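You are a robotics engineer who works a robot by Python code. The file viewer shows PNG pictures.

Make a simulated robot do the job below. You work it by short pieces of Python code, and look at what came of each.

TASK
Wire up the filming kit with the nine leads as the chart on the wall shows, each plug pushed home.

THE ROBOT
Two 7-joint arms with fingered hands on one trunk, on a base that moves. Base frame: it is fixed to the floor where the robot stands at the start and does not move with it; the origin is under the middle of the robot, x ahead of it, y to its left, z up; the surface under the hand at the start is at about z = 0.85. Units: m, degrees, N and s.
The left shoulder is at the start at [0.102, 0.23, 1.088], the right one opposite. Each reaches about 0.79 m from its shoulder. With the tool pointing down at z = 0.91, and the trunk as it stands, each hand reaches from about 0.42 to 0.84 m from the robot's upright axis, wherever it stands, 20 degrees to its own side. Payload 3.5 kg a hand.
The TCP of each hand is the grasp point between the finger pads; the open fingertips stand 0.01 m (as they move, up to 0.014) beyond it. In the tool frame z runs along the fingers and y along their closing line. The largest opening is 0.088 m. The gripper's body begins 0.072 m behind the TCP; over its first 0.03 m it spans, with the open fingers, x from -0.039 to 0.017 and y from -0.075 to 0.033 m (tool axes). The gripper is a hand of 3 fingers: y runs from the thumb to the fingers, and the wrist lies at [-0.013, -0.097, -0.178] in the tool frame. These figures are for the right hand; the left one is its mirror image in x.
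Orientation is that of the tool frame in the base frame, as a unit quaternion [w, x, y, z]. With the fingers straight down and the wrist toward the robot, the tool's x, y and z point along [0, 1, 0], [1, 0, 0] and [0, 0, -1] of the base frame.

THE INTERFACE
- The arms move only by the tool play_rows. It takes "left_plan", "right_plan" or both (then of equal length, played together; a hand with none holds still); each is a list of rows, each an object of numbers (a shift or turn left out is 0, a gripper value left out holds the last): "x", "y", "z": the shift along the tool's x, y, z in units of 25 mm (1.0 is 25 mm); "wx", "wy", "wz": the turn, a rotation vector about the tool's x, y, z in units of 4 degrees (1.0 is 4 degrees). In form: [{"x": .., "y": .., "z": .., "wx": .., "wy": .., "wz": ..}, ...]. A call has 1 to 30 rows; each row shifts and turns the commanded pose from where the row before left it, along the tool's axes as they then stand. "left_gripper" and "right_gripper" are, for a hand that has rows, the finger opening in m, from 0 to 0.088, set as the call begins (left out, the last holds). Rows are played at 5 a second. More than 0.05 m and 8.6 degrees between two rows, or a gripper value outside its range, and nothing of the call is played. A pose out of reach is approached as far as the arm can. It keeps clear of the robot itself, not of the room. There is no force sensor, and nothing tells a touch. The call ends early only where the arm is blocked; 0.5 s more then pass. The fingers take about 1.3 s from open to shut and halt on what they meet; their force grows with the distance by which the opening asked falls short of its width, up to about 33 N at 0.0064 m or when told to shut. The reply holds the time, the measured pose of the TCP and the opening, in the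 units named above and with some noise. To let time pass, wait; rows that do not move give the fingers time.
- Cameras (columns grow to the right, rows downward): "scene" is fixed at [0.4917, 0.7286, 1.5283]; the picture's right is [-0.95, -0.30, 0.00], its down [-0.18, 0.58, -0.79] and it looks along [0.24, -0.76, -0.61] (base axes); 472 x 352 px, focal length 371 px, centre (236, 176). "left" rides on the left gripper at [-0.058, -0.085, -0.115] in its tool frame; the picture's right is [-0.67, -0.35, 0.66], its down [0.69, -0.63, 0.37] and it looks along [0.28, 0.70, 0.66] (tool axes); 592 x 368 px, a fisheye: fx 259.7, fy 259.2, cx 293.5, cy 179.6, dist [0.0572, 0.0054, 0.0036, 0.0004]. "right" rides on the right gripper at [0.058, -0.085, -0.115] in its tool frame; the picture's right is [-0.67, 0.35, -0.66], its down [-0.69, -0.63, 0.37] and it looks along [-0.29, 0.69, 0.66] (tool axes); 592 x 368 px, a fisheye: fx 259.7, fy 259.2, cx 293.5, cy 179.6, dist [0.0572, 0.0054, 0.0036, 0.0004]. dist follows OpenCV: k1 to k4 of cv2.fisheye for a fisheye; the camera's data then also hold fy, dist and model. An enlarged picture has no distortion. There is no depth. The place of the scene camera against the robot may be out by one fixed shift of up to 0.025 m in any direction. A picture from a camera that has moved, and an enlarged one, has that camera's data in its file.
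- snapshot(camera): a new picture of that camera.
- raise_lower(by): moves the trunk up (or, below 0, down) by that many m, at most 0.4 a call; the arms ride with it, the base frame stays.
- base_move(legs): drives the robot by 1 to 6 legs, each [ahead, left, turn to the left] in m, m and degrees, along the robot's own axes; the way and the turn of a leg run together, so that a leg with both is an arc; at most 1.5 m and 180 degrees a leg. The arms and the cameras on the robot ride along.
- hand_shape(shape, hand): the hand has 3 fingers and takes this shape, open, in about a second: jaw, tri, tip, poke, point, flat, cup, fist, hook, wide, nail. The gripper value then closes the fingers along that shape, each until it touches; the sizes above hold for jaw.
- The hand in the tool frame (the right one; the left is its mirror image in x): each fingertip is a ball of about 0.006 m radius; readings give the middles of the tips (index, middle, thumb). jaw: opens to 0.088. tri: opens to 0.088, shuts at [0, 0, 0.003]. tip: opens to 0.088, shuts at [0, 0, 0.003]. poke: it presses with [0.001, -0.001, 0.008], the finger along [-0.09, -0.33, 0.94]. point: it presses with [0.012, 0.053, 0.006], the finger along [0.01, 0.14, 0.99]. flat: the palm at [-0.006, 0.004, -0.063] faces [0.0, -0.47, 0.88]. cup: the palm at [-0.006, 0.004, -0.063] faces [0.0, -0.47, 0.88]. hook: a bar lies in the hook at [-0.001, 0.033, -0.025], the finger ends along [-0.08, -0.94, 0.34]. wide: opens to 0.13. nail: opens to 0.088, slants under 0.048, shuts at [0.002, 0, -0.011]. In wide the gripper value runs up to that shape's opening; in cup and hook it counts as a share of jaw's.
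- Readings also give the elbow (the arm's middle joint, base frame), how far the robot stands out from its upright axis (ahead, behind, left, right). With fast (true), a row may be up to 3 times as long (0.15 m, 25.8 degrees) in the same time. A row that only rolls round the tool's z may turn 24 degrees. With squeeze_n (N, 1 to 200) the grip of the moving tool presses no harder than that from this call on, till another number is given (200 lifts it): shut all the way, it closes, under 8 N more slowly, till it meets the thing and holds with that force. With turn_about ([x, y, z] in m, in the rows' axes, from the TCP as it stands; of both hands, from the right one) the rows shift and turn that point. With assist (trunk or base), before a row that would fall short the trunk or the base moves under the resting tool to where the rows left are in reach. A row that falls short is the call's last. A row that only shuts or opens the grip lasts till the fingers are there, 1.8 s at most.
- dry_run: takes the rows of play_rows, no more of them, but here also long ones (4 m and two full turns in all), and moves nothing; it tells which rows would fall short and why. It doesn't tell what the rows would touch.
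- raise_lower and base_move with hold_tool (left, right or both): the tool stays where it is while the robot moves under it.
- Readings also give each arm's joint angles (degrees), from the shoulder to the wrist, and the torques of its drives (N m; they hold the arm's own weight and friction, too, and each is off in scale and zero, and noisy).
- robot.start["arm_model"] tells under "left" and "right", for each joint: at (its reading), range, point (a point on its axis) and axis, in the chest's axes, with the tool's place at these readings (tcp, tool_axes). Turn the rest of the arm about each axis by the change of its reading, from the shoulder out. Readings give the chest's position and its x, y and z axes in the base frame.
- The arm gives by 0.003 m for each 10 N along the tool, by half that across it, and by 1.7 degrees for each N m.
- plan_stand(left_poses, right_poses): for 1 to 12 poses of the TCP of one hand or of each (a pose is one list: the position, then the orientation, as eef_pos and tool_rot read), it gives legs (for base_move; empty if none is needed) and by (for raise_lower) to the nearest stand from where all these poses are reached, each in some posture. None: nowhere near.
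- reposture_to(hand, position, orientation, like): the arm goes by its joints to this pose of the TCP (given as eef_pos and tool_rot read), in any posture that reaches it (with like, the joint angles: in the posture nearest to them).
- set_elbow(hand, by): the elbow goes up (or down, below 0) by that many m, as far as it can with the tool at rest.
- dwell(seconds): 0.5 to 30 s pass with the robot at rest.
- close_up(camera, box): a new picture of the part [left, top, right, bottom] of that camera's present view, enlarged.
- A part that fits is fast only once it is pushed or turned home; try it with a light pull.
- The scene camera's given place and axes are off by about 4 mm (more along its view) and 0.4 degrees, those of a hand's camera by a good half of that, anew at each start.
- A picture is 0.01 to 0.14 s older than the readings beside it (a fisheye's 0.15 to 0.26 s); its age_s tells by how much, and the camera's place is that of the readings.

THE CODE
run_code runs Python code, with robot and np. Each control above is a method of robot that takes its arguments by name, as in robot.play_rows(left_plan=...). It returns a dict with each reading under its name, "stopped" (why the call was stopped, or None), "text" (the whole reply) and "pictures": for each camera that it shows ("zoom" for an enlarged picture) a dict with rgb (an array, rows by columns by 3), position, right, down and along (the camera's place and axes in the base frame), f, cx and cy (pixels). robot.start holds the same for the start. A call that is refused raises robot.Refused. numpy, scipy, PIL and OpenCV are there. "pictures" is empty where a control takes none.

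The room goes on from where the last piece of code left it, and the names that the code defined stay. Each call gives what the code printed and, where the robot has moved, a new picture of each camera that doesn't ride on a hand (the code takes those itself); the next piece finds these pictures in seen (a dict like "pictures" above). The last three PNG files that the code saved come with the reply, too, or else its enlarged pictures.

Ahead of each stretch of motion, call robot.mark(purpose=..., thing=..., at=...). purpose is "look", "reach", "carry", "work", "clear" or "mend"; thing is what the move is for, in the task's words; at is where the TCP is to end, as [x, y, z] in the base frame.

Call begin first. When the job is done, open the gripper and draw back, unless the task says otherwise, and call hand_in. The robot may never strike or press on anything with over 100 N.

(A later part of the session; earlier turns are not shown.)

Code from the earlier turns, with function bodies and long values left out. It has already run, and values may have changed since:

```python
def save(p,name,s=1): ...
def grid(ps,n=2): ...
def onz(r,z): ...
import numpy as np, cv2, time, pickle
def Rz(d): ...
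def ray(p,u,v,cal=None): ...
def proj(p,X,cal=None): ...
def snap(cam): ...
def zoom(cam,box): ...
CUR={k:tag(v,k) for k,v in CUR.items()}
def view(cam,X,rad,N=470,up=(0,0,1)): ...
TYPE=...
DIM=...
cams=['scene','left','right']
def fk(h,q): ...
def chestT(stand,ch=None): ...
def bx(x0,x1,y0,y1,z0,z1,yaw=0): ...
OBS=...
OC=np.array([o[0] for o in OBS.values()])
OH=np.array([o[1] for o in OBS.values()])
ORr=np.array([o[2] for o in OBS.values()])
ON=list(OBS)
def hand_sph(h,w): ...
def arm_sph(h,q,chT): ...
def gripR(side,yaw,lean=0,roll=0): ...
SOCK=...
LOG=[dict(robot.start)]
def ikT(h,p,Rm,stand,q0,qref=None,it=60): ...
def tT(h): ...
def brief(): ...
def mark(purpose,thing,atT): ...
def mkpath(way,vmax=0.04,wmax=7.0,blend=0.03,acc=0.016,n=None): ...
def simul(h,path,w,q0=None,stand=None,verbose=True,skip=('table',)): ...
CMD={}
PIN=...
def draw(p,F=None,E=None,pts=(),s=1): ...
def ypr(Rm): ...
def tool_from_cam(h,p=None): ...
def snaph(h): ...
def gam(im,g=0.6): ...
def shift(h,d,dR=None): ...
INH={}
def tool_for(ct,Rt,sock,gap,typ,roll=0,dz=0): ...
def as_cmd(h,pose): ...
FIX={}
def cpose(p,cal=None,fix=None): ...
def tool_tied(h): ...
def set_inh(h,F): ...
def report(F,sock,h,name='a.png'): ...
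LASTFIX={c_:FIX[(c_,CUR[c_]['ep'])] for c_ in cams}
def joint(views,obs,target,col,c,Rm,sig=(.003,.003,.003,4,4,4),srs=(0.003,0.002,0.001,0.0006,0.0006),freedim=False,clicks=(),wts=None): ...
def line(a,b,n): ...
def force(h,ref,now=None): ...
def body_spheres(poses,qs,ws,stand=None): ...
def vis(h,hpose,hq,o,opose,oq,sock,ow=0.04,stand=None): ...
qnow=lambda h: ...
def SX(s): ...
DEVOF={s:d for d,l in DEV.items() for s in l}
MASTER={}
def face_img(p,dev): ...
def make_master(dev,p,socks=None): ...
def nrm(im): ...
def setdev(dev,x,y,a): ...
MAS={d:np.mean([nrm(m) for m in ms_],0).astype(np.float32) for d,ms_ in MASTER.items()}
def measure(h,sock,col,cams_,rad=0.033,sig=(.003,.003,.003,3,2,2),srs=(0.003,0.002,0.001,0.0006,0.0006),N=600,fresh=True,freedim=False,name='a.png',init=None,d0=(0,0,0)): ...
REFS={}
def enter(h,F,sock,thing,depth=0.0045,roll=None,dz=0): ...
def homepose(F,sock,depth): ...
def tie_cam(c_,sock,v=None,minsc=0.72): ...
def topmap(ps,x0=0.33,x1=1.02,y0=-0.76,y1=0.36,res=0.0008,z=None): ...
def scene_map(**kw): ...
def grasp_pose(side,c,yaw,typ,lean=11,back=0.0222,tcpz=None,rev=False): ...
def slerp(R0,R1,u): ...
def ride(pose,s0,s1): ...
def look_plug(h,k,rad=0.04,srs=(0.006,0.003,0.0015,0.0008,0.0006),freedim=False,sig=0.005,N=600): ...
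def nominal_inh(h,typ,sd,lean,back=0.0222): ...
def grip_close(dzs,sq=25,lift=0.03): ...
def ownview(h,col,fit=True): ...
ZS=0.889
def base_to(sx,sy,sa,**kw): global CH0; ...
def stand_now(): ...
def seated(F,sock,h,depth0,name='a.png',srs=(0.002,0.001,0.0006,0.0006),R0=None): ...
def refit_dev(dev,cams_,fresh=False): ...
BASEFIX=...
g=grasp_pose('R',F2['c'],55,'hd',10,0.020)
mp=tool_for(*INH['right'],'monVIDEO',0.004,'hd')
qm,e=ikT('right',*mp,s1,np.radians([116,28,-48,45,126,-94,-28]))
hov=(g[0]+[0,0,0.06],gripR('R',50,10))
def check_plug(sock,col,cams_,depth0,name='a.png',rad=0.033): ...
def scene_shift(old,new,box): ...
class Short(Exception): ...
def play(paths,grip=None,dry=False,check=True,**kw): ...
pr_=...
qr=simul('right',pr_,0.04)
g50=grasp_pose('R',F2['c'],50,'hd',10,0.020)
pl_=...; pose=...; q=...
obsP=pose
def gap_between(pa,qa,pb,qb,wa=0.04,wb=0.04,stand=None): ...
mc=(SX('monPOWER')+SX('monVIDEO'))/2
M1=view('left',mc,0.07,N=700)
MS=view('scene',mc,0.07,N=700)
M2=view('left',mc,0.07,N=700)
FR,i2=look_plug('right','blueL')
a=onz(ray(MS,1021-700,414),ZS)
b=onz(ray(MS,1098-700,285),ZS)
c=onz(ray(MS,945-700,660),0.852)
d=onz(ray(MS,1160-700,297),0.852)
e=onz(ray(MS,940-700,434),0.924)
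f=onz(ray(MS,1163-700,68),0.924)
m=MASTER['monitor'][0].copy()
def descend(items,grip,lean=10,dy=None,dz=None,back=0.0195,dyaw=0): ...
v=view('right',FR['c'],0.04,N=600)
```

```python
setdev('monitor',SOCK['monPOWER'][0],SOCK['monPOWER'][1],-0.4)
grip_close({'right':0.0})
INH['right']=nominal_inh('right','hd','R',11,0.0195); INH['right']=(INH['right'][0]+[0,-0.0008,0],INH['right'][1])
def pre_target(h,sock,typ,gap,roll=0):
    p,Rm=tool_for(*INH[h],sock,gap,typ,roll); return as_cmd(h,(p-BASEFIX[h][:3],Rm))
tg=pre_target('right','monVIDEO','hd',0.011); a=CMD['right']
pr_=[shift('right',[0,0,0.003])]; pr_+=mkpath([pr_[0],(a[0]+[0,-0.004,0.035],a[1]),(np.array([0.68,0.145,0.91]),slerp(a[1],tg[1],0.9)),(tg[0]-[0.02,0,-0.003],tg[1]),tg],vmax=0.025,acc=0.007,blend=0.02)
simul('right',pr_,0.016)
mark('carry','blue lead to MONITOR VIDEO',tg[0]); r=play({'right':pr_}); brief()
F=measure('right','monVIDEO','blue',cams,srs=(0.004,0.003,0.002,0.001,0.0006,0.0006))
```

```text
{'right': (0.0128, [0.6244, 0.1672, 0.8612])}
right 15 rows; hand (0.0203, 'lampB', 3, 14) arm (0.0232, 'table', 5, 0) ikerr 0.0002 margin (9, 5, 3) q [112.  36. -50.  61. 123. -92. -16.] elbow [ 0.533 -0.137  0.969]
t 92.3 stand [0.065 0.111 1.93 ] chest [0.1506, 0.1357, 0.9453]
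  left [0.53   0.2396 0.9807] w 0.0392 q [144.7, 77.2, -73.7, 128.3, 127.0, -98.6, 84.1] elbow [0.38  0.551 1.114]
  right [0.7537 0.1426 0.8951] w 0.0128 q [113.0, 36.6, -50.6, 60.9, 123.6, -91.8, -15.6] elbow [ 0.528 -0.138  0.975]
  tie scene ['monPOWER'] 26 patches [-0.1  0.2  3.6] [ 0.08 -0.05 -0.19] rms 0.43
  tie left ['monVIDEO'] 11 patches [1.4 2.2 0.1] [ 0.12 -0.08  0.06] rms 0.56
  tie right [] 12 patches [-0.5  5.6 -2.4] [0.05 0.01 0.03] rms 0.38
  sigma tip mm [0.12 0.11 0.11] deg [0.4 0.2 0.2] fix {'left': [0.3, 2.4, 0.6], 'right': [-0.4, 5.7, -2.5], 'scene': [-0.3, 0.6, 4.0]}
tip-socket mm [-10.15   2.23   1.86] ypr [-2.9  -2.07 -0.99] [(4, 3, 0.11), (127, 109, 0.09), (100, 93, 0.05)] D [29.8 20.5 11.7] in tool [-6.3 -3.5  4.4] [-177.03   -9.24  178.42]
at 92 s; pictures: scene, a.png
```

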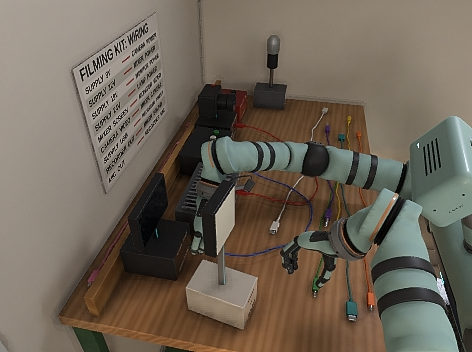

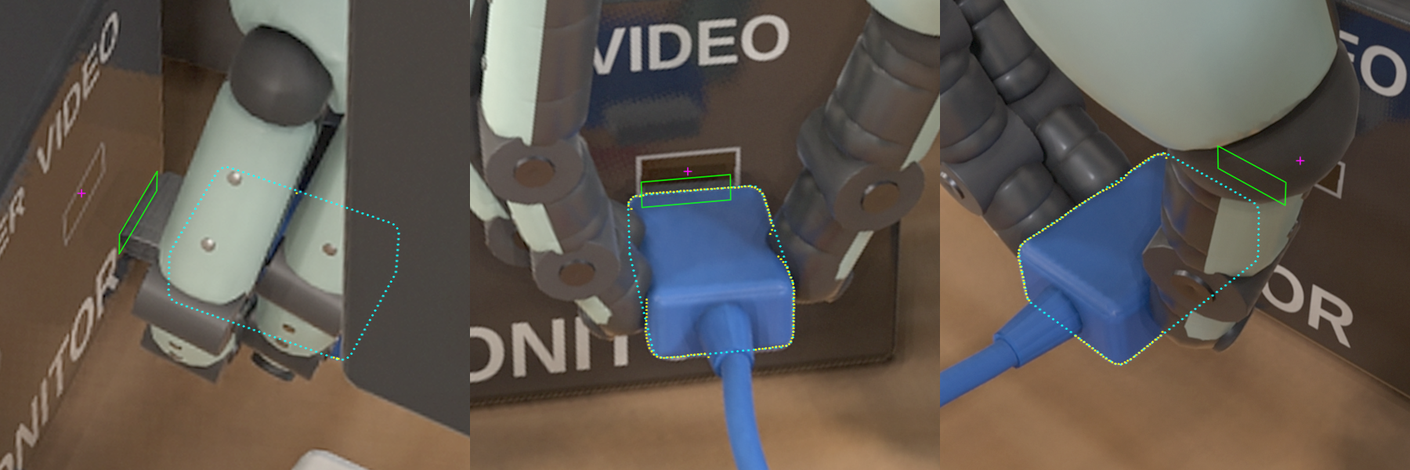

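```python
enter('right',F,'monVIDEO','blue plug into MONITOR VIDEO')
F=measure('right','monVIDEO','blue',['left','right'],srs=(0.002,0.001,0.0006,0.0006))
```

```text
force [ 4.2 -0.4 -0.1]
  tie left ['monPOWER'] 15 patches [ 0.1  1.9 -1. ] [ 0.18 -0.01  0.03] rms 0.16
  tie right [] 4 patches [-1.7  4.2  0. ] [0.04 0.02 0.04] rms 0.18
  sigma tip mm [0.17 0.14 0.13] deg [0.4 0.2 0.2] fix {'left': [-0.1, 2.0, -0.9], 'right': [-1.1, 4.7, -0.8]}
tip-socket mm [ 1.67 -0.03  0.52] ypr [-0.6   0.66  0.65] [(119, 109, 0.06), (101, 95, 0.05)] D [29.8 20.5 11.7] in tool [-6.  -2.6  5.6] [-176.42   -9.97  178.96]
at 94 s; pictures: scene, a.png
```

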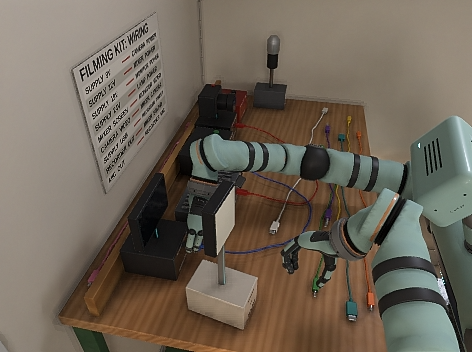

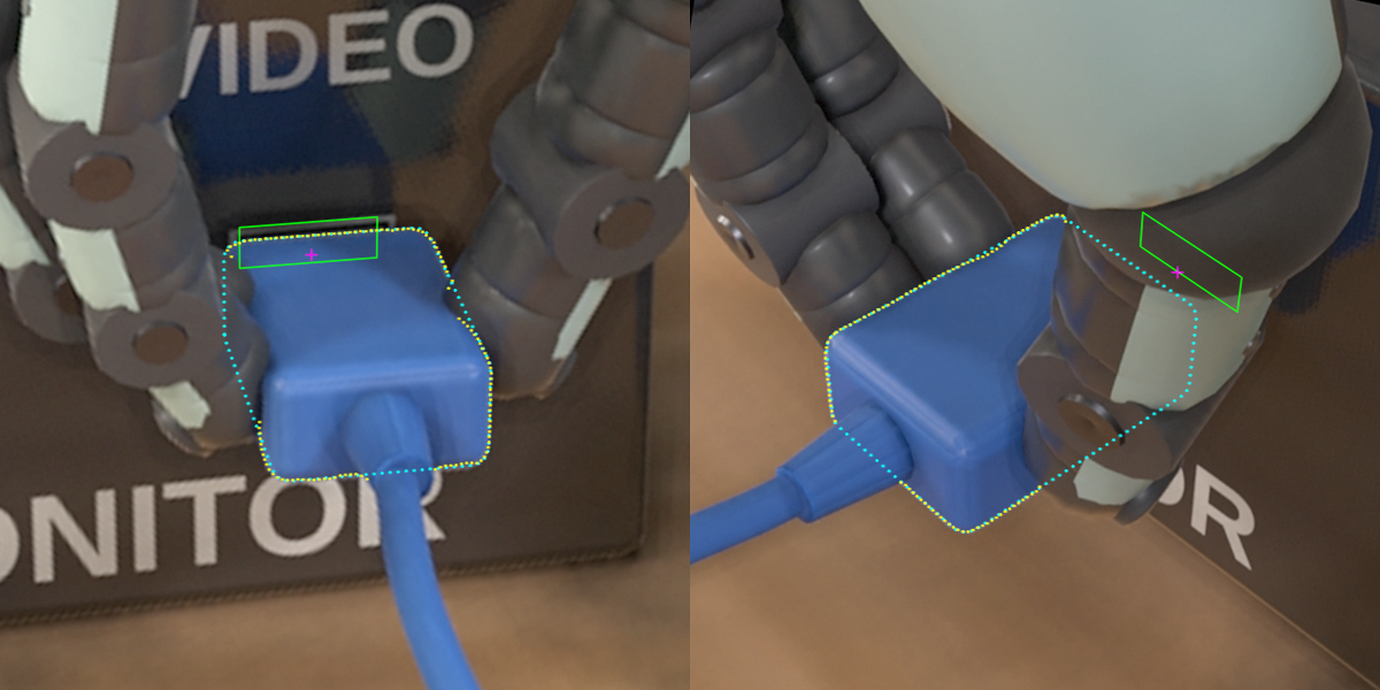

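```python
def press(h,F,sock,d=0.011,dy=0,dz=0,cams_=None,depth0=None,dyaw=0):
    set_inh(h,F); Rs=Rz(SOCK[sock][2]); a=CMD[h]; b=(a[0]+Rs@[d,dy,dz],Rz(dyaw)@a[1]); n=max(2,int(np.linalg.norm([d,dy,dz])/0.002+0.5))
    r=play({h:line(a,b,n)+[b]},check=False); print('force',force(h,REFS[h]))
    return look_seated(h,F,sock,cams_,depth0)
def look_seated(h,F,sock,cams_=None,depth0=None):
    cams_=cams_ or ['left','right']; col=F['col']; V={}; obs=[]; pl=PIN[TYPE[col]][2]; Rs=Rz(SOCK[sock][2])
    for c_ in cams_:
        snaph(c_) if c_!='scene' else snap(c_)
        FIX[(c_,CUR[c_]['ep'])]=LASTFIX.get(c_,BASEFIX[c_])*np.array([1,1,1,0,0,0]); v=view(c_,SX(sock)-Rs[:,0]*0.016,0.033,N=600)
        if v is None: continue
        ob=tie_cam(c_,sock,v); V[c_]=v; obs+=ob
        if ob: LASTFIX[c_]=FIX[(c_,CUR[c_]['ep'])]
    tp,tR=tool_tied(h); c=tp+tR@INH[h][0]; d1=(Rs.T@(c-SX(sock)))[0]+DIM[TYPE[col]][0]/2+pl
    G=dict(col=col,views=list(V.values()),V=V,R=F['R'],obs=obs)
    return seated(G,sock,h,min(d1-0.0012,pl-0.0004) if depth0 is None else depth0,srs=(0.003,0.002,0.001,0.0006,0.0006))
G=press('right',F,'monVIDEO',0.0115,dy=-0.0007,dz=-0.0007)
```

```text
force [ 9.7  1.2 -1.3]
  tie left ['monPOWER'] 17 patches [-0.4  2.  -0.7] [0.19 0.01 0.03] rms 0.15
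  tie right [] 3 patches [-1.5  4.8  0.7] [0.05 0.01 0.04] rms 0.09
tip-socket mm [7.94 0.36 0.42] ypr [ 0.95 -0.2   0.39] [(99, 89, 0.09), (110, 100, 0.13)] D [29.8 20.5 11.7] in tool [-3.1 -2.2  6. ] [-178.02   -9.15  179.02]
at 96 s; pictures: scene, a.png
```

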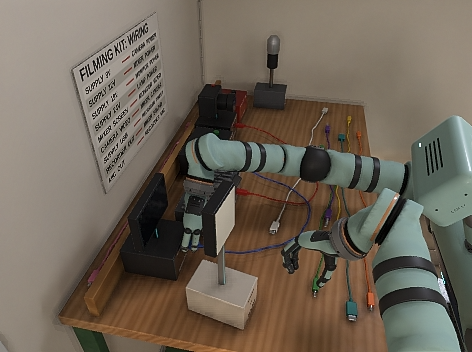

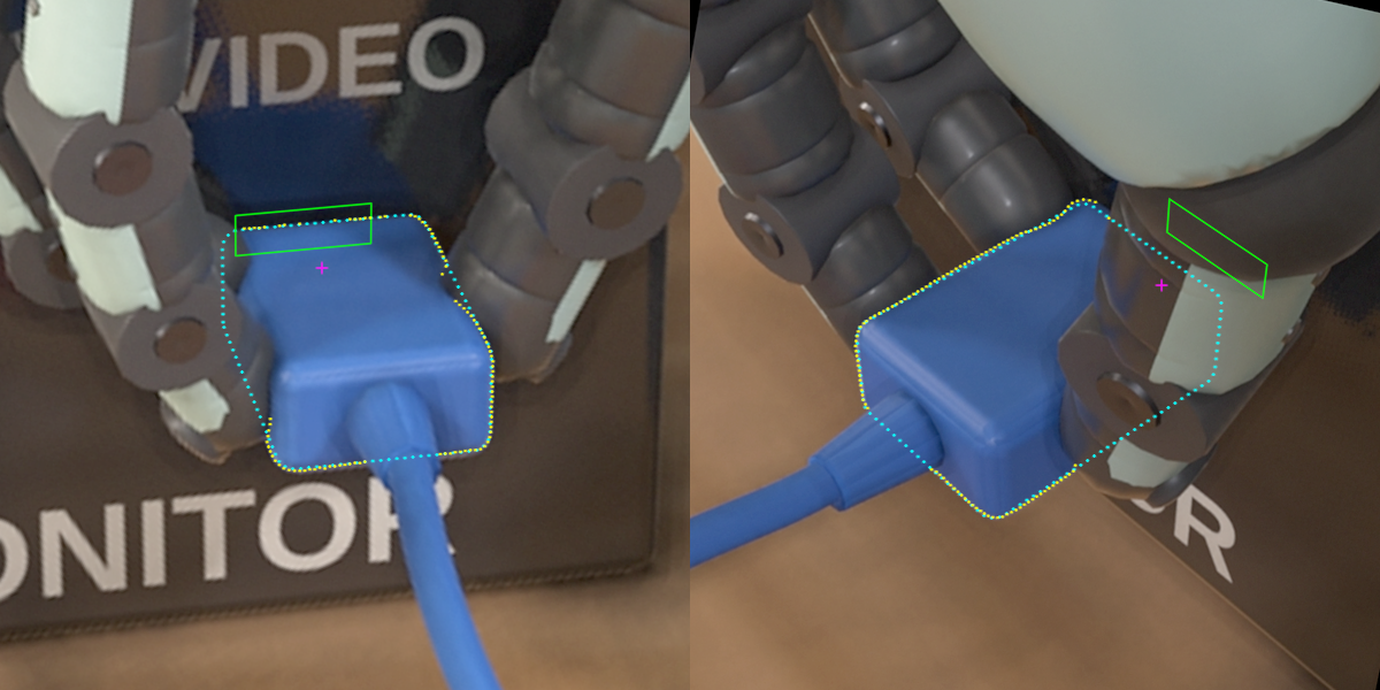

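```python
G=press('right',G,'monVIDEO',0.003,dy=0.0002)
snap('scene'); FIX[('scene',CUR['scene']['ep'])]=LASTFIX['scene']; save(gam(view('scene',SX('monVIDEO'),0.04,N=600)['rgb']),'b.png')
```

```text
force [ 8.8  1.1 -2.3]
  tie left ['monPOWER'] 17 patches [-1.7  1.7  0.2] [ 0.23  0.01 -0.  ] rms 0.22
  tie right [] 3 patches [-2.8  4.3  0. ] [0.04 0.03 0.04] rms 0.1
tip-socket mm [8.28 0.38 0.04] ypr [ 0.85  1.38 -0.18] [(90, 82, 0.11), (110, 102, 0.09)] D [29.8 20.5 11.7] in tool [-1.4 -2.1  5.2] [-177.76  -10.61  178.46]
at 97 s; pictures: scene, a.png, b.png
```

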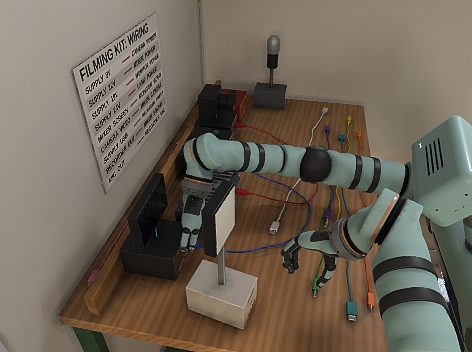

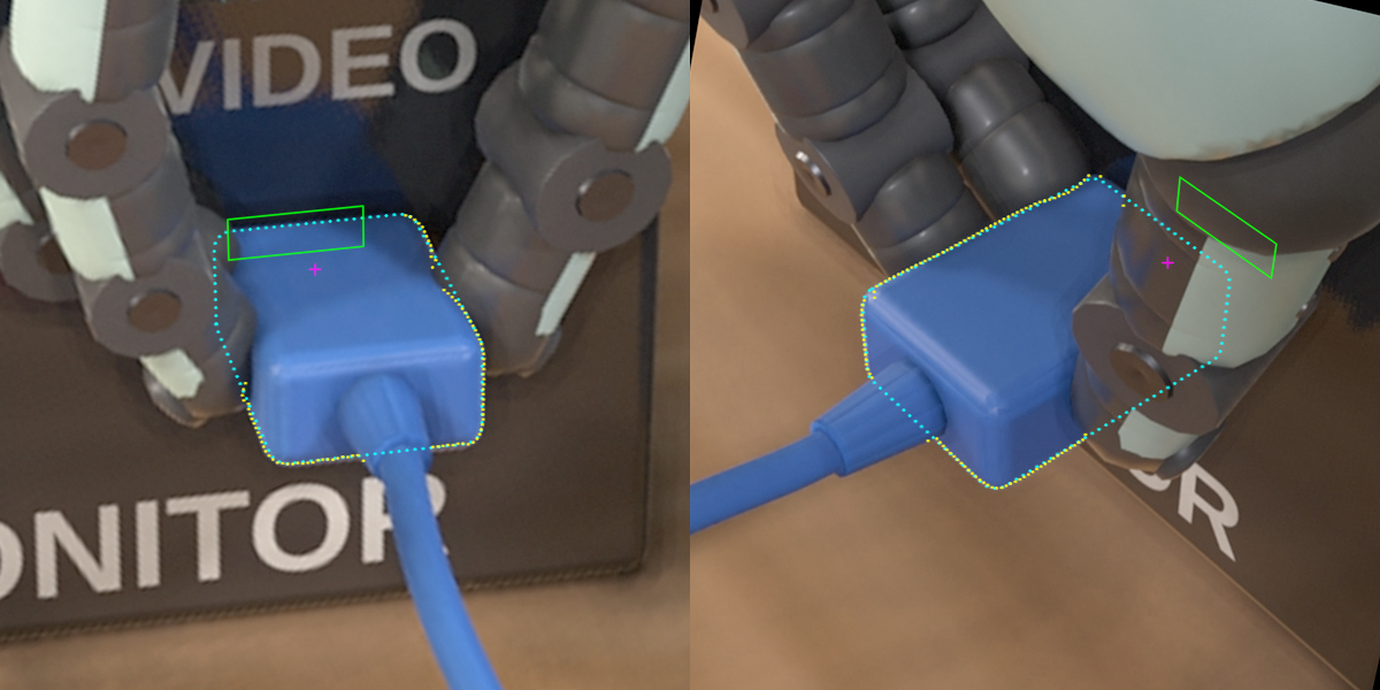

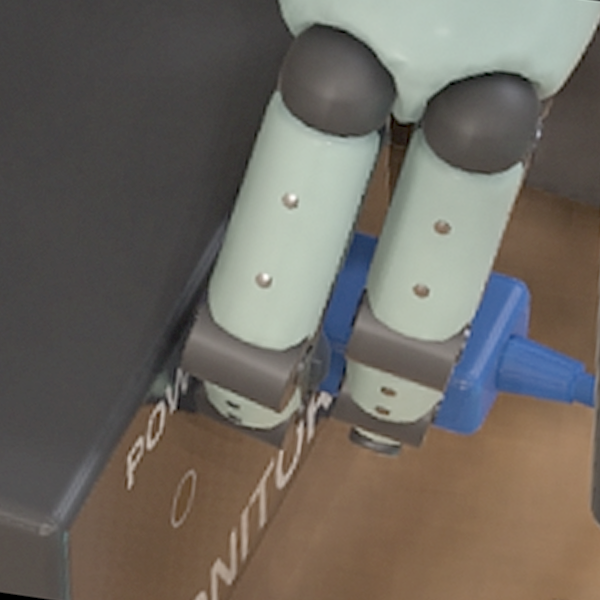

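```python
a=CMD['right']; b=(a[0]+[-0.0025,0,0],a[1]); c=(a[0]+[-0.0095,0,0.0003],a[1])
mark('clear','blue lead',c[0]); r=play({'right':[b,b,b]+line(b,c,3)},{'right':0.03},check=False); print(force('right',REFS['right']))
refit_dev('monitor',cams,fresh=True); print(SOCK['monVIDEO'])
G=look_seated('right',G,'monVIDEO',cams,0.0085)
```

```text
[-1.2 -0.4  0.3]
  tie scene [] 8 patches [-1.7 -0.6  2. ] [ 0.01 -0.02 -0.04] rms 0.26
  tie scene [] 8 patches [-1.7 -0.6  2.1] [ 0.01 -0.02 -0.04] rms 0.27
  tie left [] 16 patches [-1.2  3.  -0.8] [0.14 0.05 0.07] rms 0.14
  tie left [] 19 patches [-1.4  3.1 -0.7] [0.18 0.03 0.05] rms 0.18
  NOT TIED right
  NOT TIED right
monitor shift mm [ 1.5 -0.6] turn 0.71 +- 0.39 rms 0.27
(np.float64(0.7969721276942665), np.float64(0.13960965203390868), np.float64(0.30878992316158727))
  tie scene ['monPOWER'] 8 patches [-0.2 -0.6  2.4] [-0.   -0.04 -0.05] rms 0.3
  tie left [] 19 patches [-0.5  2.6 -0.5] [0.13 0.01 0.08] rms 0.09
  NOT TIED right
tip-socket mm [ 4.72  0.17 -0.1 ] ypr [-1.16  3.84 -0.08] [(15, 12, 0.2), (88, 76, 0.1), (108, 72, 0.19)] D [29.8 20.5 11.7] in tool [-7.4 -3.   4.2] [-176.68  -13.18  178.39]
at 99 s; pictures: scene, a.png
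```

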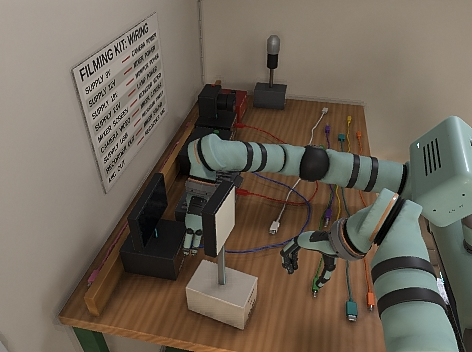

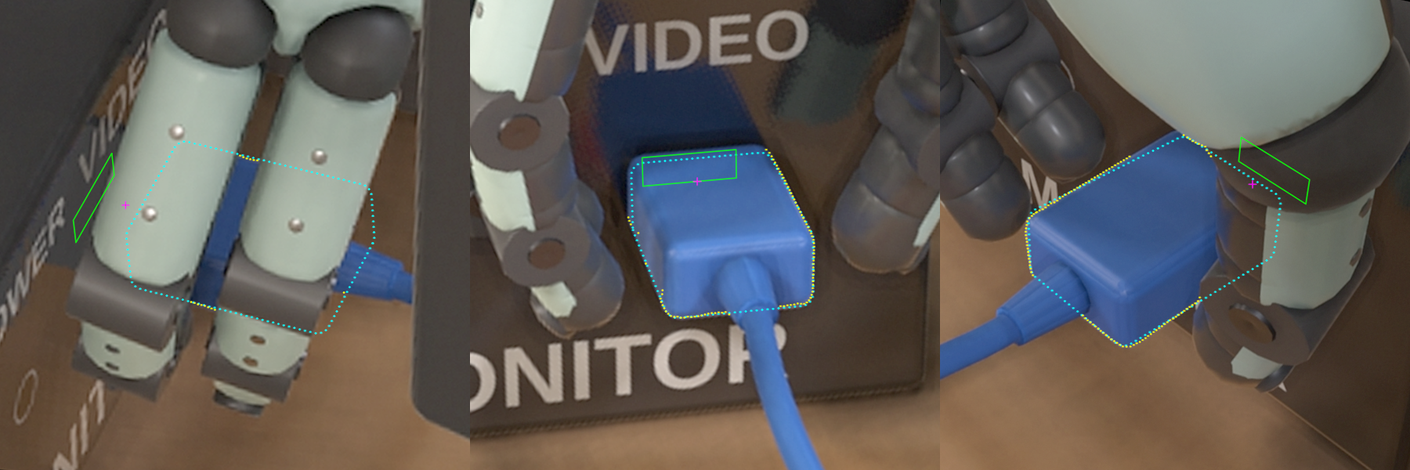

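```python
V=G['V']; hp=homepose(G,'monVIDEO',0.0083)
G2=seated(dict(G,views=[V['scene'],V['left']]),'monVIDEO','right',0.0083)
F=joint(list(V.values()),G['obs'],'monVIDEO','blue',G2['c'],G2['R'],(.002,.0005,.0005,2,2,2),srs=(0.004,0.002,0.001,0.0006,0.0006)); F['V']=V; report(F,'monVIDEO','right')
save(grid([gam(view('left',SX('monVIDEO')+[0,0,0.004],0.018,N=600)['rgb']),gam(view('right',SX('monVIDEO')+[0,0,0.004],0.018,N=600)['rgb'])]),'b.png')
```

```text
tip-socket mm [8.87 0.06 0.1 ] ypr [ 0.26 -0.05  0.09] [(13, 13, 0.12), (111, 97, 0.08)] D [29.8 20.5 11.7] in tool [-11.2  -3.8   6.3] [-178.22   -9.32  178.82]
  sigma tip mm [0.46 0.15 0.25] deg [0.5 0.2 0.2] fix {'left': [-0.5, 2.6, -0.5], 'right': [0.5, 3.1, -0.8], 'scene': [-0.5, 0.2, 3.3]}
tip-socket mm [8.29 0.4  0.38] ypr [0.62 0.04 0.12] [(14, 14, 0.08), (106, 97, 0.07), (120, 114, 0.06)] D [29.8 20.5 11.7] in tool [-7.6 -2.3  4.5] [-178.59   -9.42  178.91]
at 99 s; pictures: a.png, b.png
```

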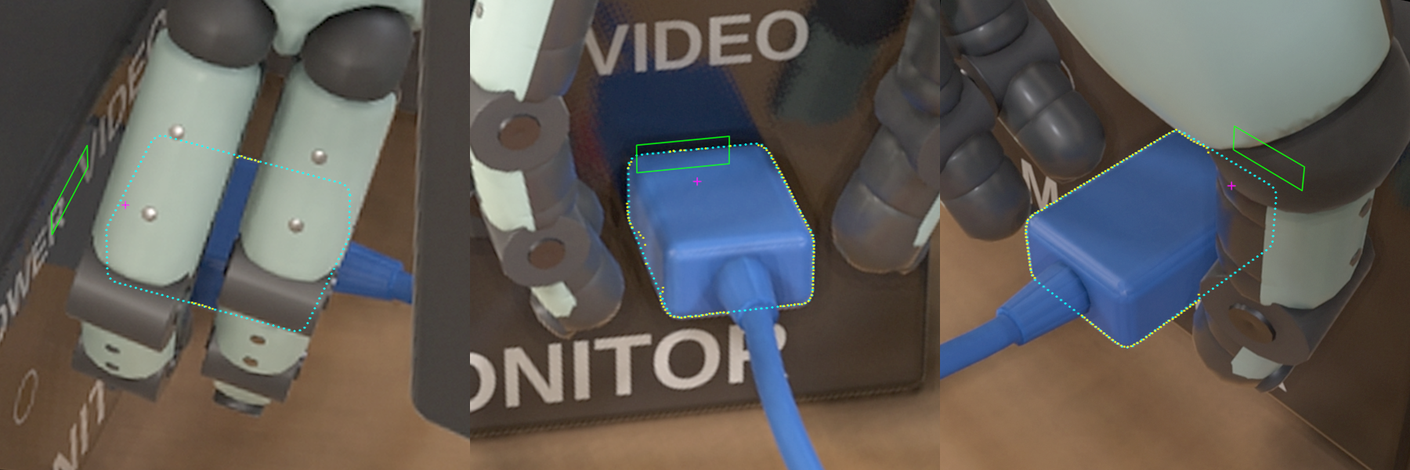

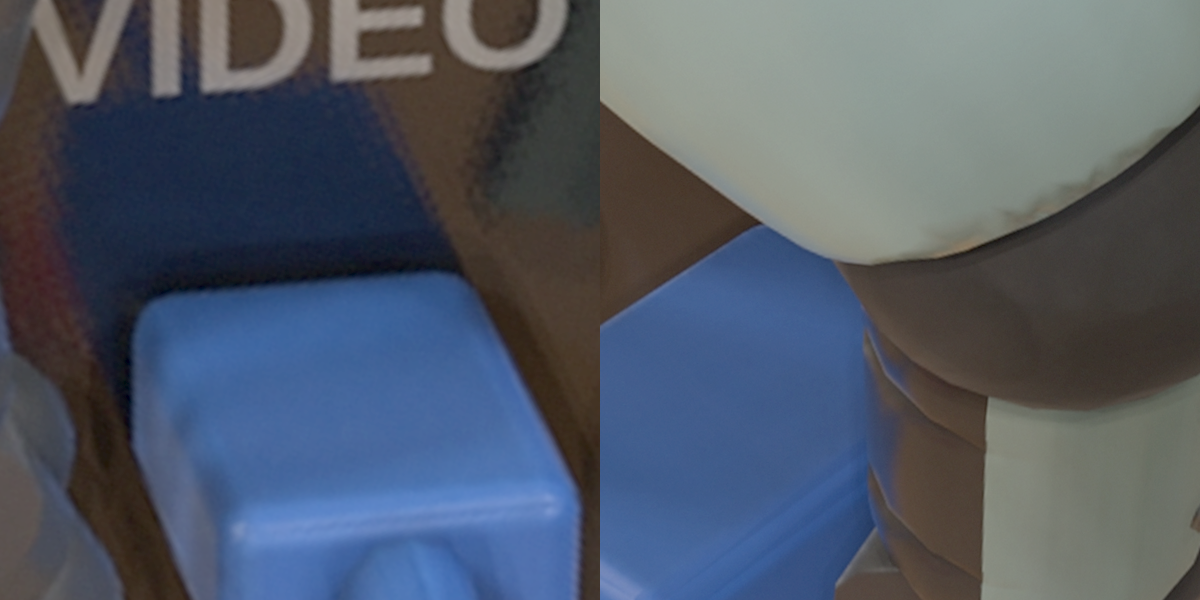

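```python
a=CMD['right']
pr_=mkpath([a,(a[0]+[-0.002,0,0.035],a[1]),(np.array([0.68,0.10,0.98]),gripR('R',-10,10))],acc=0.01); simul('right',pr_,0.03)
mark('clear','blue lead',pr_[-1][0]); r=play({'right':pr_})
G=check_plug('monVIDEO','blue',cams,0.0085)
b=view('scene',SX('monVIDEO')-[0.008,0,0],0.022,N=600); c=view('scene',SX('mxSCREEN')-[0.008,0,0],0.022,N=600); save(grid([gam(b['rgb']),gam(c['rgb'])]),'b.png')
```

```text
right 8 rows; hand (0.0096, 'monB', 12, 0) arm (0.0474, 'table', 2, 0) ikerr 0.0002 margin (34, 5, 2) q [118.  52. -51.  84. 129. -96.  10.] elbow [ 0.511 -0.205  1.019]
  tie scene ['monPOWER'] 22 patches [-0.5 -0.1  3.4] [ 0.04 -0.05 -0.05] rms 0.22
  tie left ['monPOWER'] 21 patches [-0.7  2.5 -0.2] [0.12 0.01 0.09] rms 0.11
  tie right ['monPOWER'] 0 patches [-0.9  2.5  0.7] [0.05 0.   0.06] rms 0.07
tip-socket mm [9.07 0.19 0.14] ypr [ 0.55 -0.9   0.75] [(146, 124, 0.06), (161, 145, 0.12), (54, 51, 0.1)] D [29.8 20.5 11.7] in tool [-77.2  52.3 108.1] [ 169.28   -8.93 -177.58]
at 101 s; pictures: scene, a.png, b.png
```

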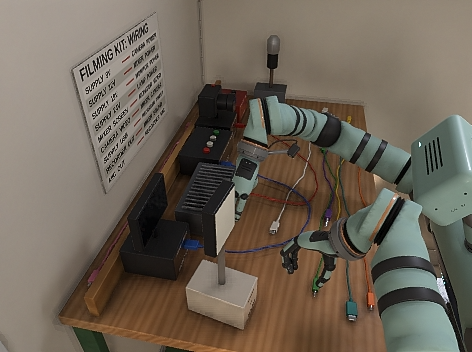

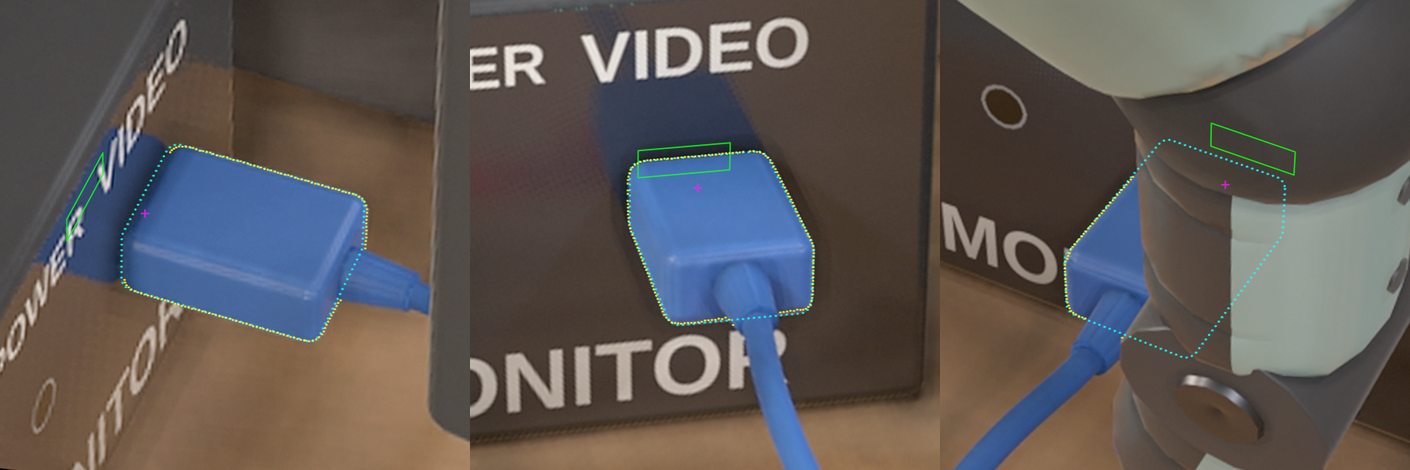

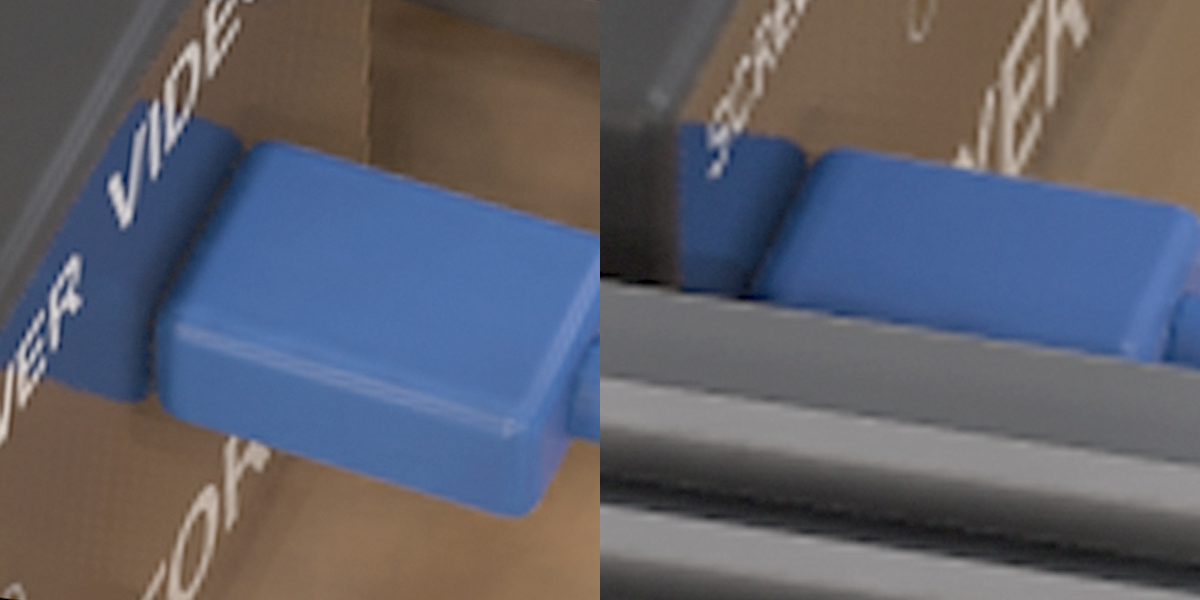

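```python
mc=(SX('monPOWER')+SX('monVIDEO'))/2
M3=view('left',mc,0.07,N=700); im3=face_img(M3,'monitor'); M4=view('right',mc+[0,0.015,0],0.07,N=700); im4=face_img(M4,'monitor')
LV=view('left',SX('lamp'),0.06,N=700); LS=view('scene',SX('lamp'),0.06,N=700)
save(np.hstack([np.clip(nrm(im3)*200+40,0,255),np.clip(nrm(im4)*200+40,0,255)]).astype(np.uint8),'b.png')
save(grid([gam(x['rgb']) for x in (LV,LS) if x]),'c.png',0.7)
sm=scene_map(x1=0.85); save(np.vstack([sm,topmap([CUR['left'],zoom('left',[290,0,592,250])],x1=0.85)]),'a.png')
```

```text
at 101 s; pictures: b.png, c.png, a.png
```

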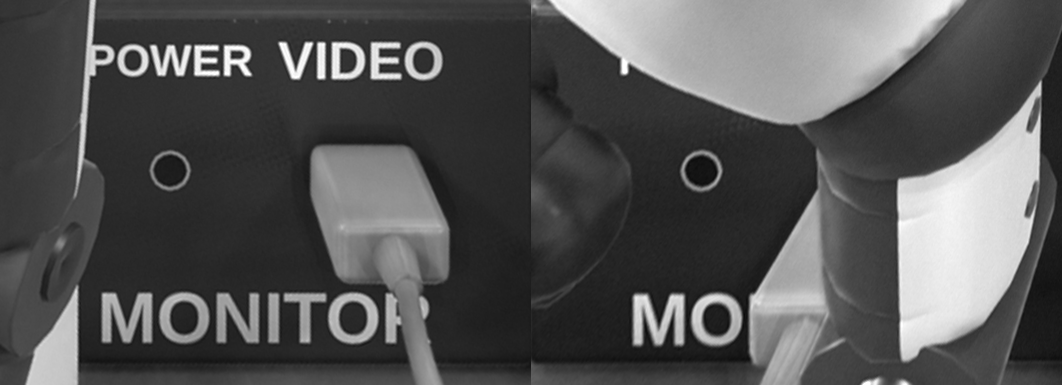

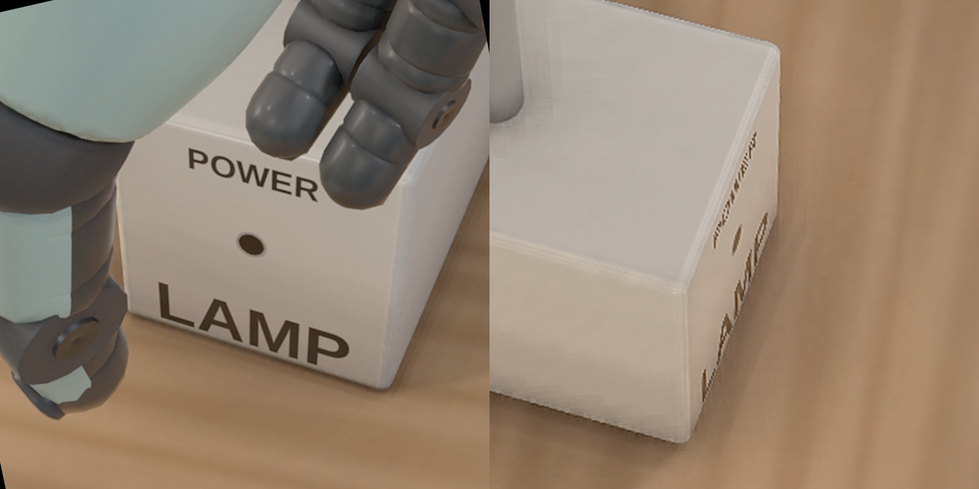

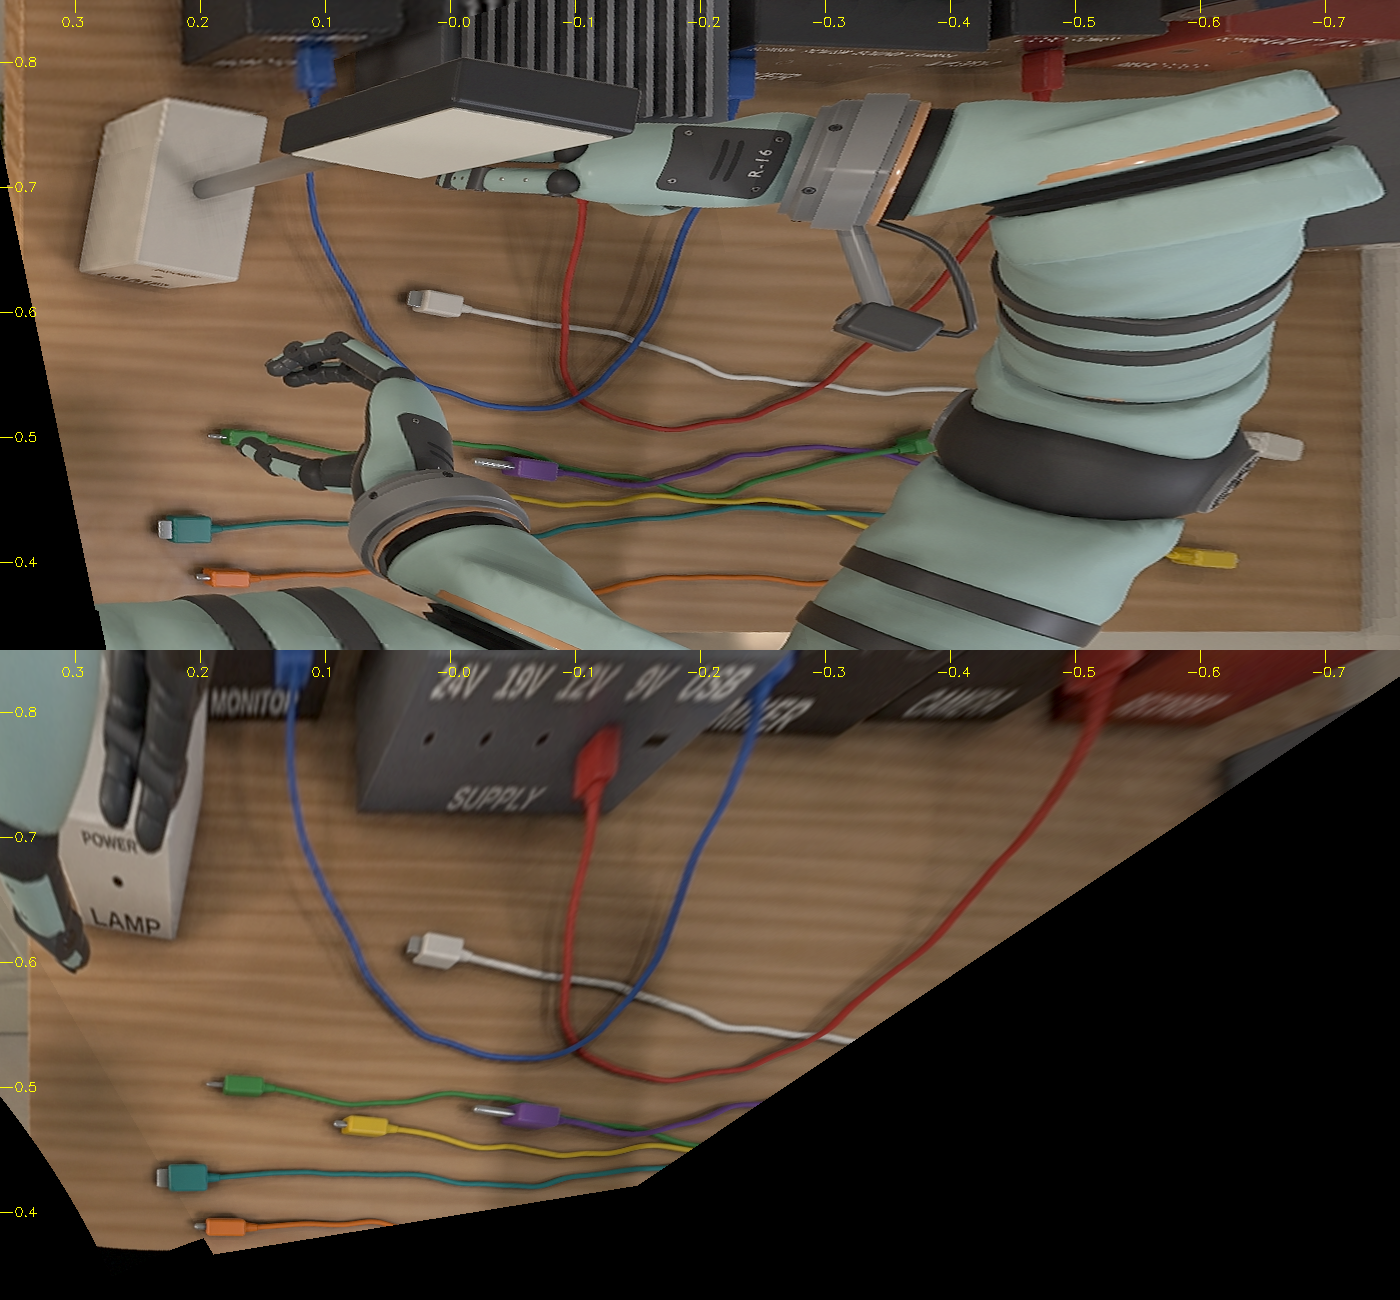

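```python
m=nrm(im3).astype(np.float32); old=MAS['monitor']; bg=np.median(m[220:270,110:290])
new=np.full_like(m,bg); new[30:95,100:460]=m[30:95,100:460]; new[140:200,135:205]=m[140:200,135:205]; new[285:352,95:370]=m[285:352,95:370]; new[285:352,370:450]=old[285:352,370:450]-np.median(old[260:280,300:450])+bg; MAS['monitor']=new
z=zoom('scene',[215,85,395,225]); im=cv2.resize(gam(z['rgb'],0.8),None,fx=3,fy=3,interpolation=cv2.INTER_CUBIC)
def circ3(X,r,colr):
    q=(proj(z,X)+.5)*3-.5; rp=3*r*z['f']/((X-cpose(z)[0])@cpose(z)[1][:,2]); cv2.circle(im,tuple(q.round().astype(int).tolist()),int(rp),colr,1,cv2.LINE_AA)
p,Rm=tT('right'); C,r_,P=arm_sph('right',qnow('right'),chestT(stand_now())); d=p+Rm@[-0.013,-0.097,-0.178]-P[5]; print(d)
for c_,rr in zip(C[3:],r_[3:]): circ3(c_+d,0.04,(255,255,0))
for s in hand_sph('right',0.03)[-11:]: circ3(p+Rm@s[:3],s[3],(255,0,0))
save(im,'a.png')
```

```text
[ 0.0031 -0.0003  0.0003]
at 101 s; pictures: a.png
```

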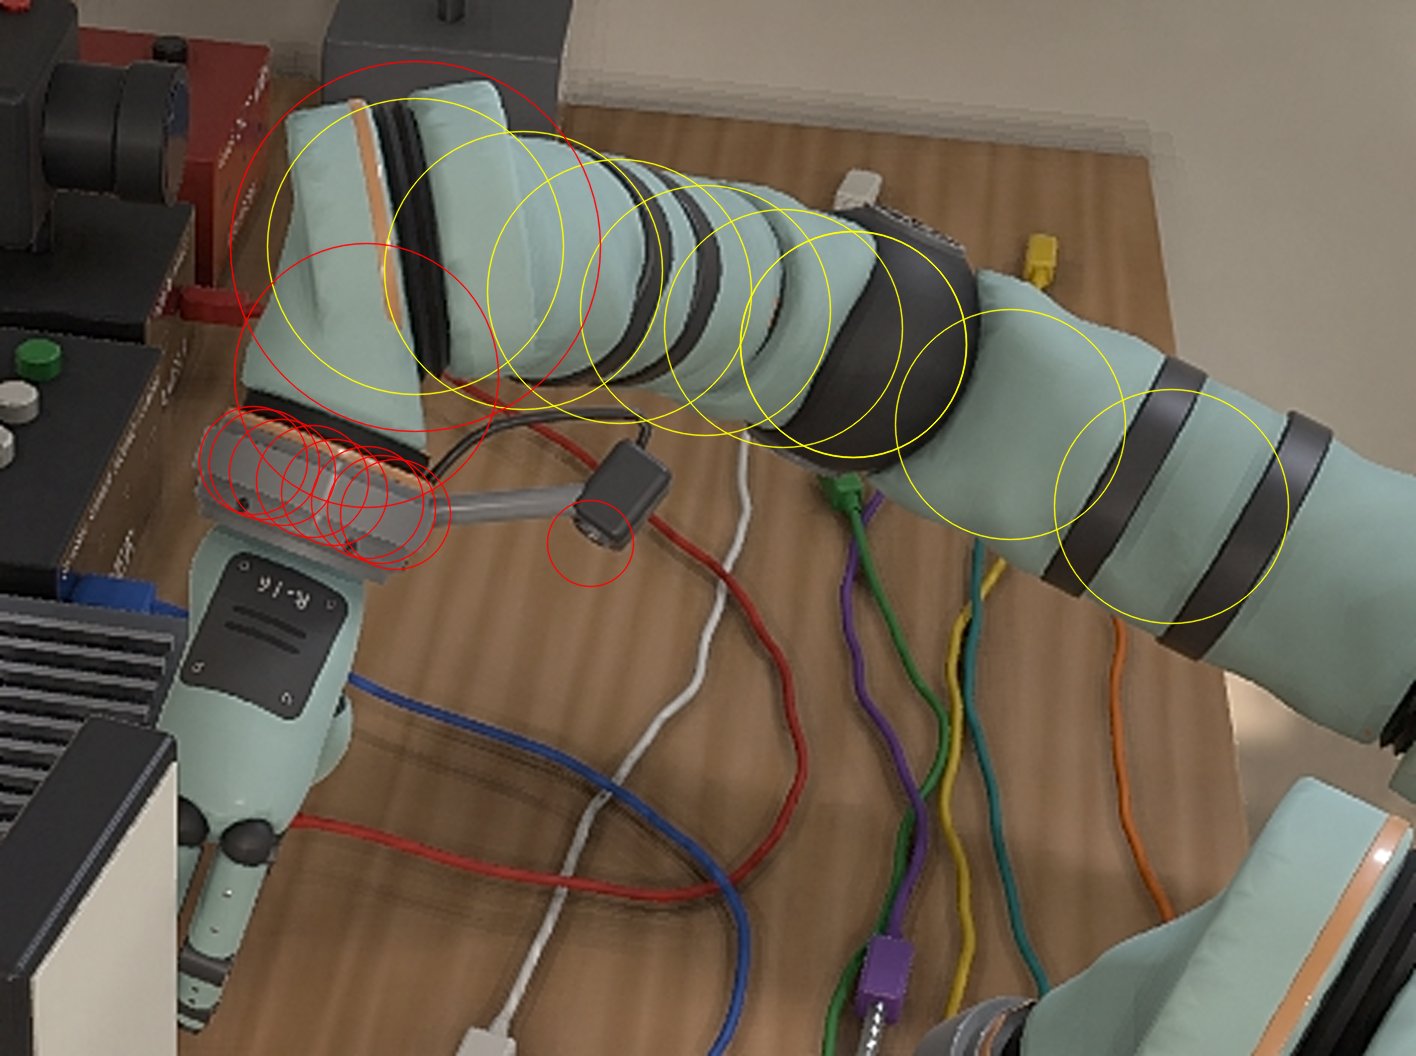

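```python
ORAD=np.zeros(len(ON))
def setobs(n,b,rad=0):
    i=ON.index(n); OC[i],OH[i],ORr[i]=b; ORAD[i]=rad
setobs('micH',bx(.711,.711,-.675,-.675,1.005,1.092),0.0245); setobs('camL',bx(.823,.85,-.39,-.39,.981,.981),0.034)
setobs('table',bx(.346,.998,-.742,.341,.80,.851)); setobs('mixer',bx(.786,.906,-.318,-.152,.848,.923,-1.8))
OBS['camL2']=bx(.793,.83,-.412,-.368,.958,1.004)
ON.append('camL2'); OC=np.vstack([OC,OBS['camL2'][0]]); OH=np.vstack([OH,OBS['camL2'][1]]); ORr=np.vstack([ORr,OBS['camL2'][2][None]]); ORAD=np.r_[ORAD,0]
setobs('camL2',bx(.802,.83,-.408,-.372,.963,.999),0.009)
def sph_clear(C,r,skip=()):
    d=np.einsum('onj,oji->oni',C[None]-OC[:,None],ORr); q=np.abs(d)-OH[:,None]
    sd=np.linalg.norm(np.maximum(q,0),axis=-1)+np.minimum(q.max(-1),0)-r[None]-ORAD[:,None]
    for n in skip: sd[ON.index(n)]=1
    i,j=np.unravel_index(sd.argmin(),sd.shape); return round(float(sd[i,j]),4),ON[i],int(j)
_hs=hand_sph
def hand_sph(h,w):
    s=_hs(h,w); sg=1 if h=='right' else -1
    ex=np.array([[0.062*sg,-0.095,-0.125,0.016],[0.066*sg,-0.106,-0.135,0.014],[0.05*sg,-0.11,-0.145,0.012]])
    return np.vstack([s,ex])
def arm_sph(h,q,chT):
    _,_,P,_=fk(h,q); P=P@chT[1].T+chT[0]; u=np.linspace(0,1,6)[:,None]; w=np.linspace(0,1,10)[:,None]
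    C=np.vstack([P[1]*(1-u)+P[3]*u,P[3]*(1-w)+P[5]*w]); r=np.r_[np.linspace(0.06,0.05,6),0.052,0.045,np.full(6,0.039),0.045,0.05]
    return C,r,P
def body_spheres(poses,qs,ws,stand=None):
    C=[];r=[];c=chestT(stand or stand_now())
    for h in poses:
        s=hand_sph(h,ws[h])[:-4]; C.append(poses[h][0]+s[:,:3]@poses[h][1].T); r.append(s[:,3])
        a,b,P=arm_sph(h,qs[h],c); u=np.linspace(0,1,12)[:,None]; C+= [P[1]*(1-u)+P[3]*u,a[6:]]; r+=[np.full(12,0.052),b[6:]]
    C.append([c[0]+c[1]@[0.02,0,0.27]]); r.append([0.11])
    return np.vstack(C),np.concatenate(r)
def try_sock(h,sd,sock,typ,lean,roll,stand,seed,back=0.020,verbose=True):
    x,y,a=SOCK[sock]; Rm=gripR(sd,a,lean,roll); p=np.array([x,y,ZS])-Rz(a)@[back,0,0]-Rm@[0,-0.002,0.0046]
    q,e=ikT(h,p+Rz(a)@[0.006,0,0],Rm,stand,np.radians(seed)); C,r,P=arm_sph(h,q,chestT(stand)); s=hand_sph(h,0.008); W=p+s[:,:3]@Rm.T
    dev={'rec':'rec','mixer':'mixer','camera':'camB','micd':'micB','supply':'supply','monitor':'monB','lampd':'lampB'}[DEVOF[sock]]
    face=sph_clear(W,s[:,3],[n for n in ON if n!=dev]); oth=sph_clear(W,s[:,3],('table',dev))
    if verbose: print(h[0]+sd,sock,'lean',lean,'roll',roll,stand,'face',face[0],'other',oth,'arm',sph_clear(C,r),'e',round(e,4),np.degrees(q).round(0),P[3].round(2))
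    return (p,Rm),q
for lean in (4,7,10):
    for stand in ((0.067,-0.27,0),(0.067,-0.33,0),(0.055,-0.27,8)):
        try_sock('right','R','recPOWER','usb',lean,0,stand,[105,55,-40,45,135,-110,-35])
```

```text
rR recPOWER lean 4 roll 0 (0.067, -0.27, 0) face 0.0016 other (0.0166, 'micH', 41) arm (0.0037, 'micH', 13) e 0.0001 [ 110.   50.  -42.   34.  145. -124.  -32.] [ 0.51 -0.61  0.98]
rR recPOWER lean 4 roll 0 (0.067, -0.33, 0) face 0.0016 other (0.0166, 'micH', 41) arm (-0.0078, 'micH', 12) e 0.0 [ 110.   47.  -43.   42.  141. -117.  -27.] [ 0.51 -0.65  0.98]
rR recPOWER lean 4 roll 0 (0.055, -0.27, 8) face 0.0016 other (0.0166, 'micH', 41) arm (0.0018, 'micH', 13) e 0.0 [ 103.   64.  -39.   43.  149. -124.  -29.] [ 0.51 -0.61  0.97]
rR recPOWER lean 7 roll 0 (0.067, -0.27, 0) face 0.0029 other (0.0105, 'micH', 41) arm (-0.0003, 'micH', 13) e 0.0 [ 107.   53.  -41.   42.  143. -119.  -33.] [ 0.5  -0.62  0.97]
rR recPOWER lean 7 roll 0 (0.067, -0.33, 0) face 0.0029 other (0.0105, 'micH', 41) arm (-0.0098, 'micH', 13) e 0.0 [ 107.   49.  -42.   48.  139. -113.  -28.] [ 0.51 -0.67  0.97]
rR recPOWER lean 7 roll 0 (0.055, -0.27, 8) face 0.0029 other (0.0105, 'micH', 41) arm (-0.0014, 'micH', 13) e 0.0 [ 100.   66.  -38.   49.  146. -119.  -31.] [ 0.5  -0.63  0.97]
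rR recPOWER lean 10 roll 0 (0.067, -0.27, 0) face 0.0042 other (0.0051, 'micH', 41) arm (-0.003, 'micH', 14) e 0.0 [ 105.   55.  -40.   48.  140. -115.  -34.] [ 0.49 -0.64  0.97]
rR recPOWER lean 10 roll 0 (0.067, -0.33, 0) face 0.0042 other (0.0051, 'micH', 41) arm (-0.0117, 'micH', 13) e 0.0 [ 105.   51.  -41.   53.  136. -109.  -29.] [ 0.5  -0.68  0.96]
rR recPOWER lean 10 roll 0 (0.055, -0.27, 8) face 0.0042 other (0.0051, 'micH', 41) arm (-0.0032, 'micH', 14) e 0.0 [  97.   68.  -36.   54.  144. -115.  -33.] [ 0.5  -0.64  0.96]
at 101 s; pictures: none, as the robot has not moved
```

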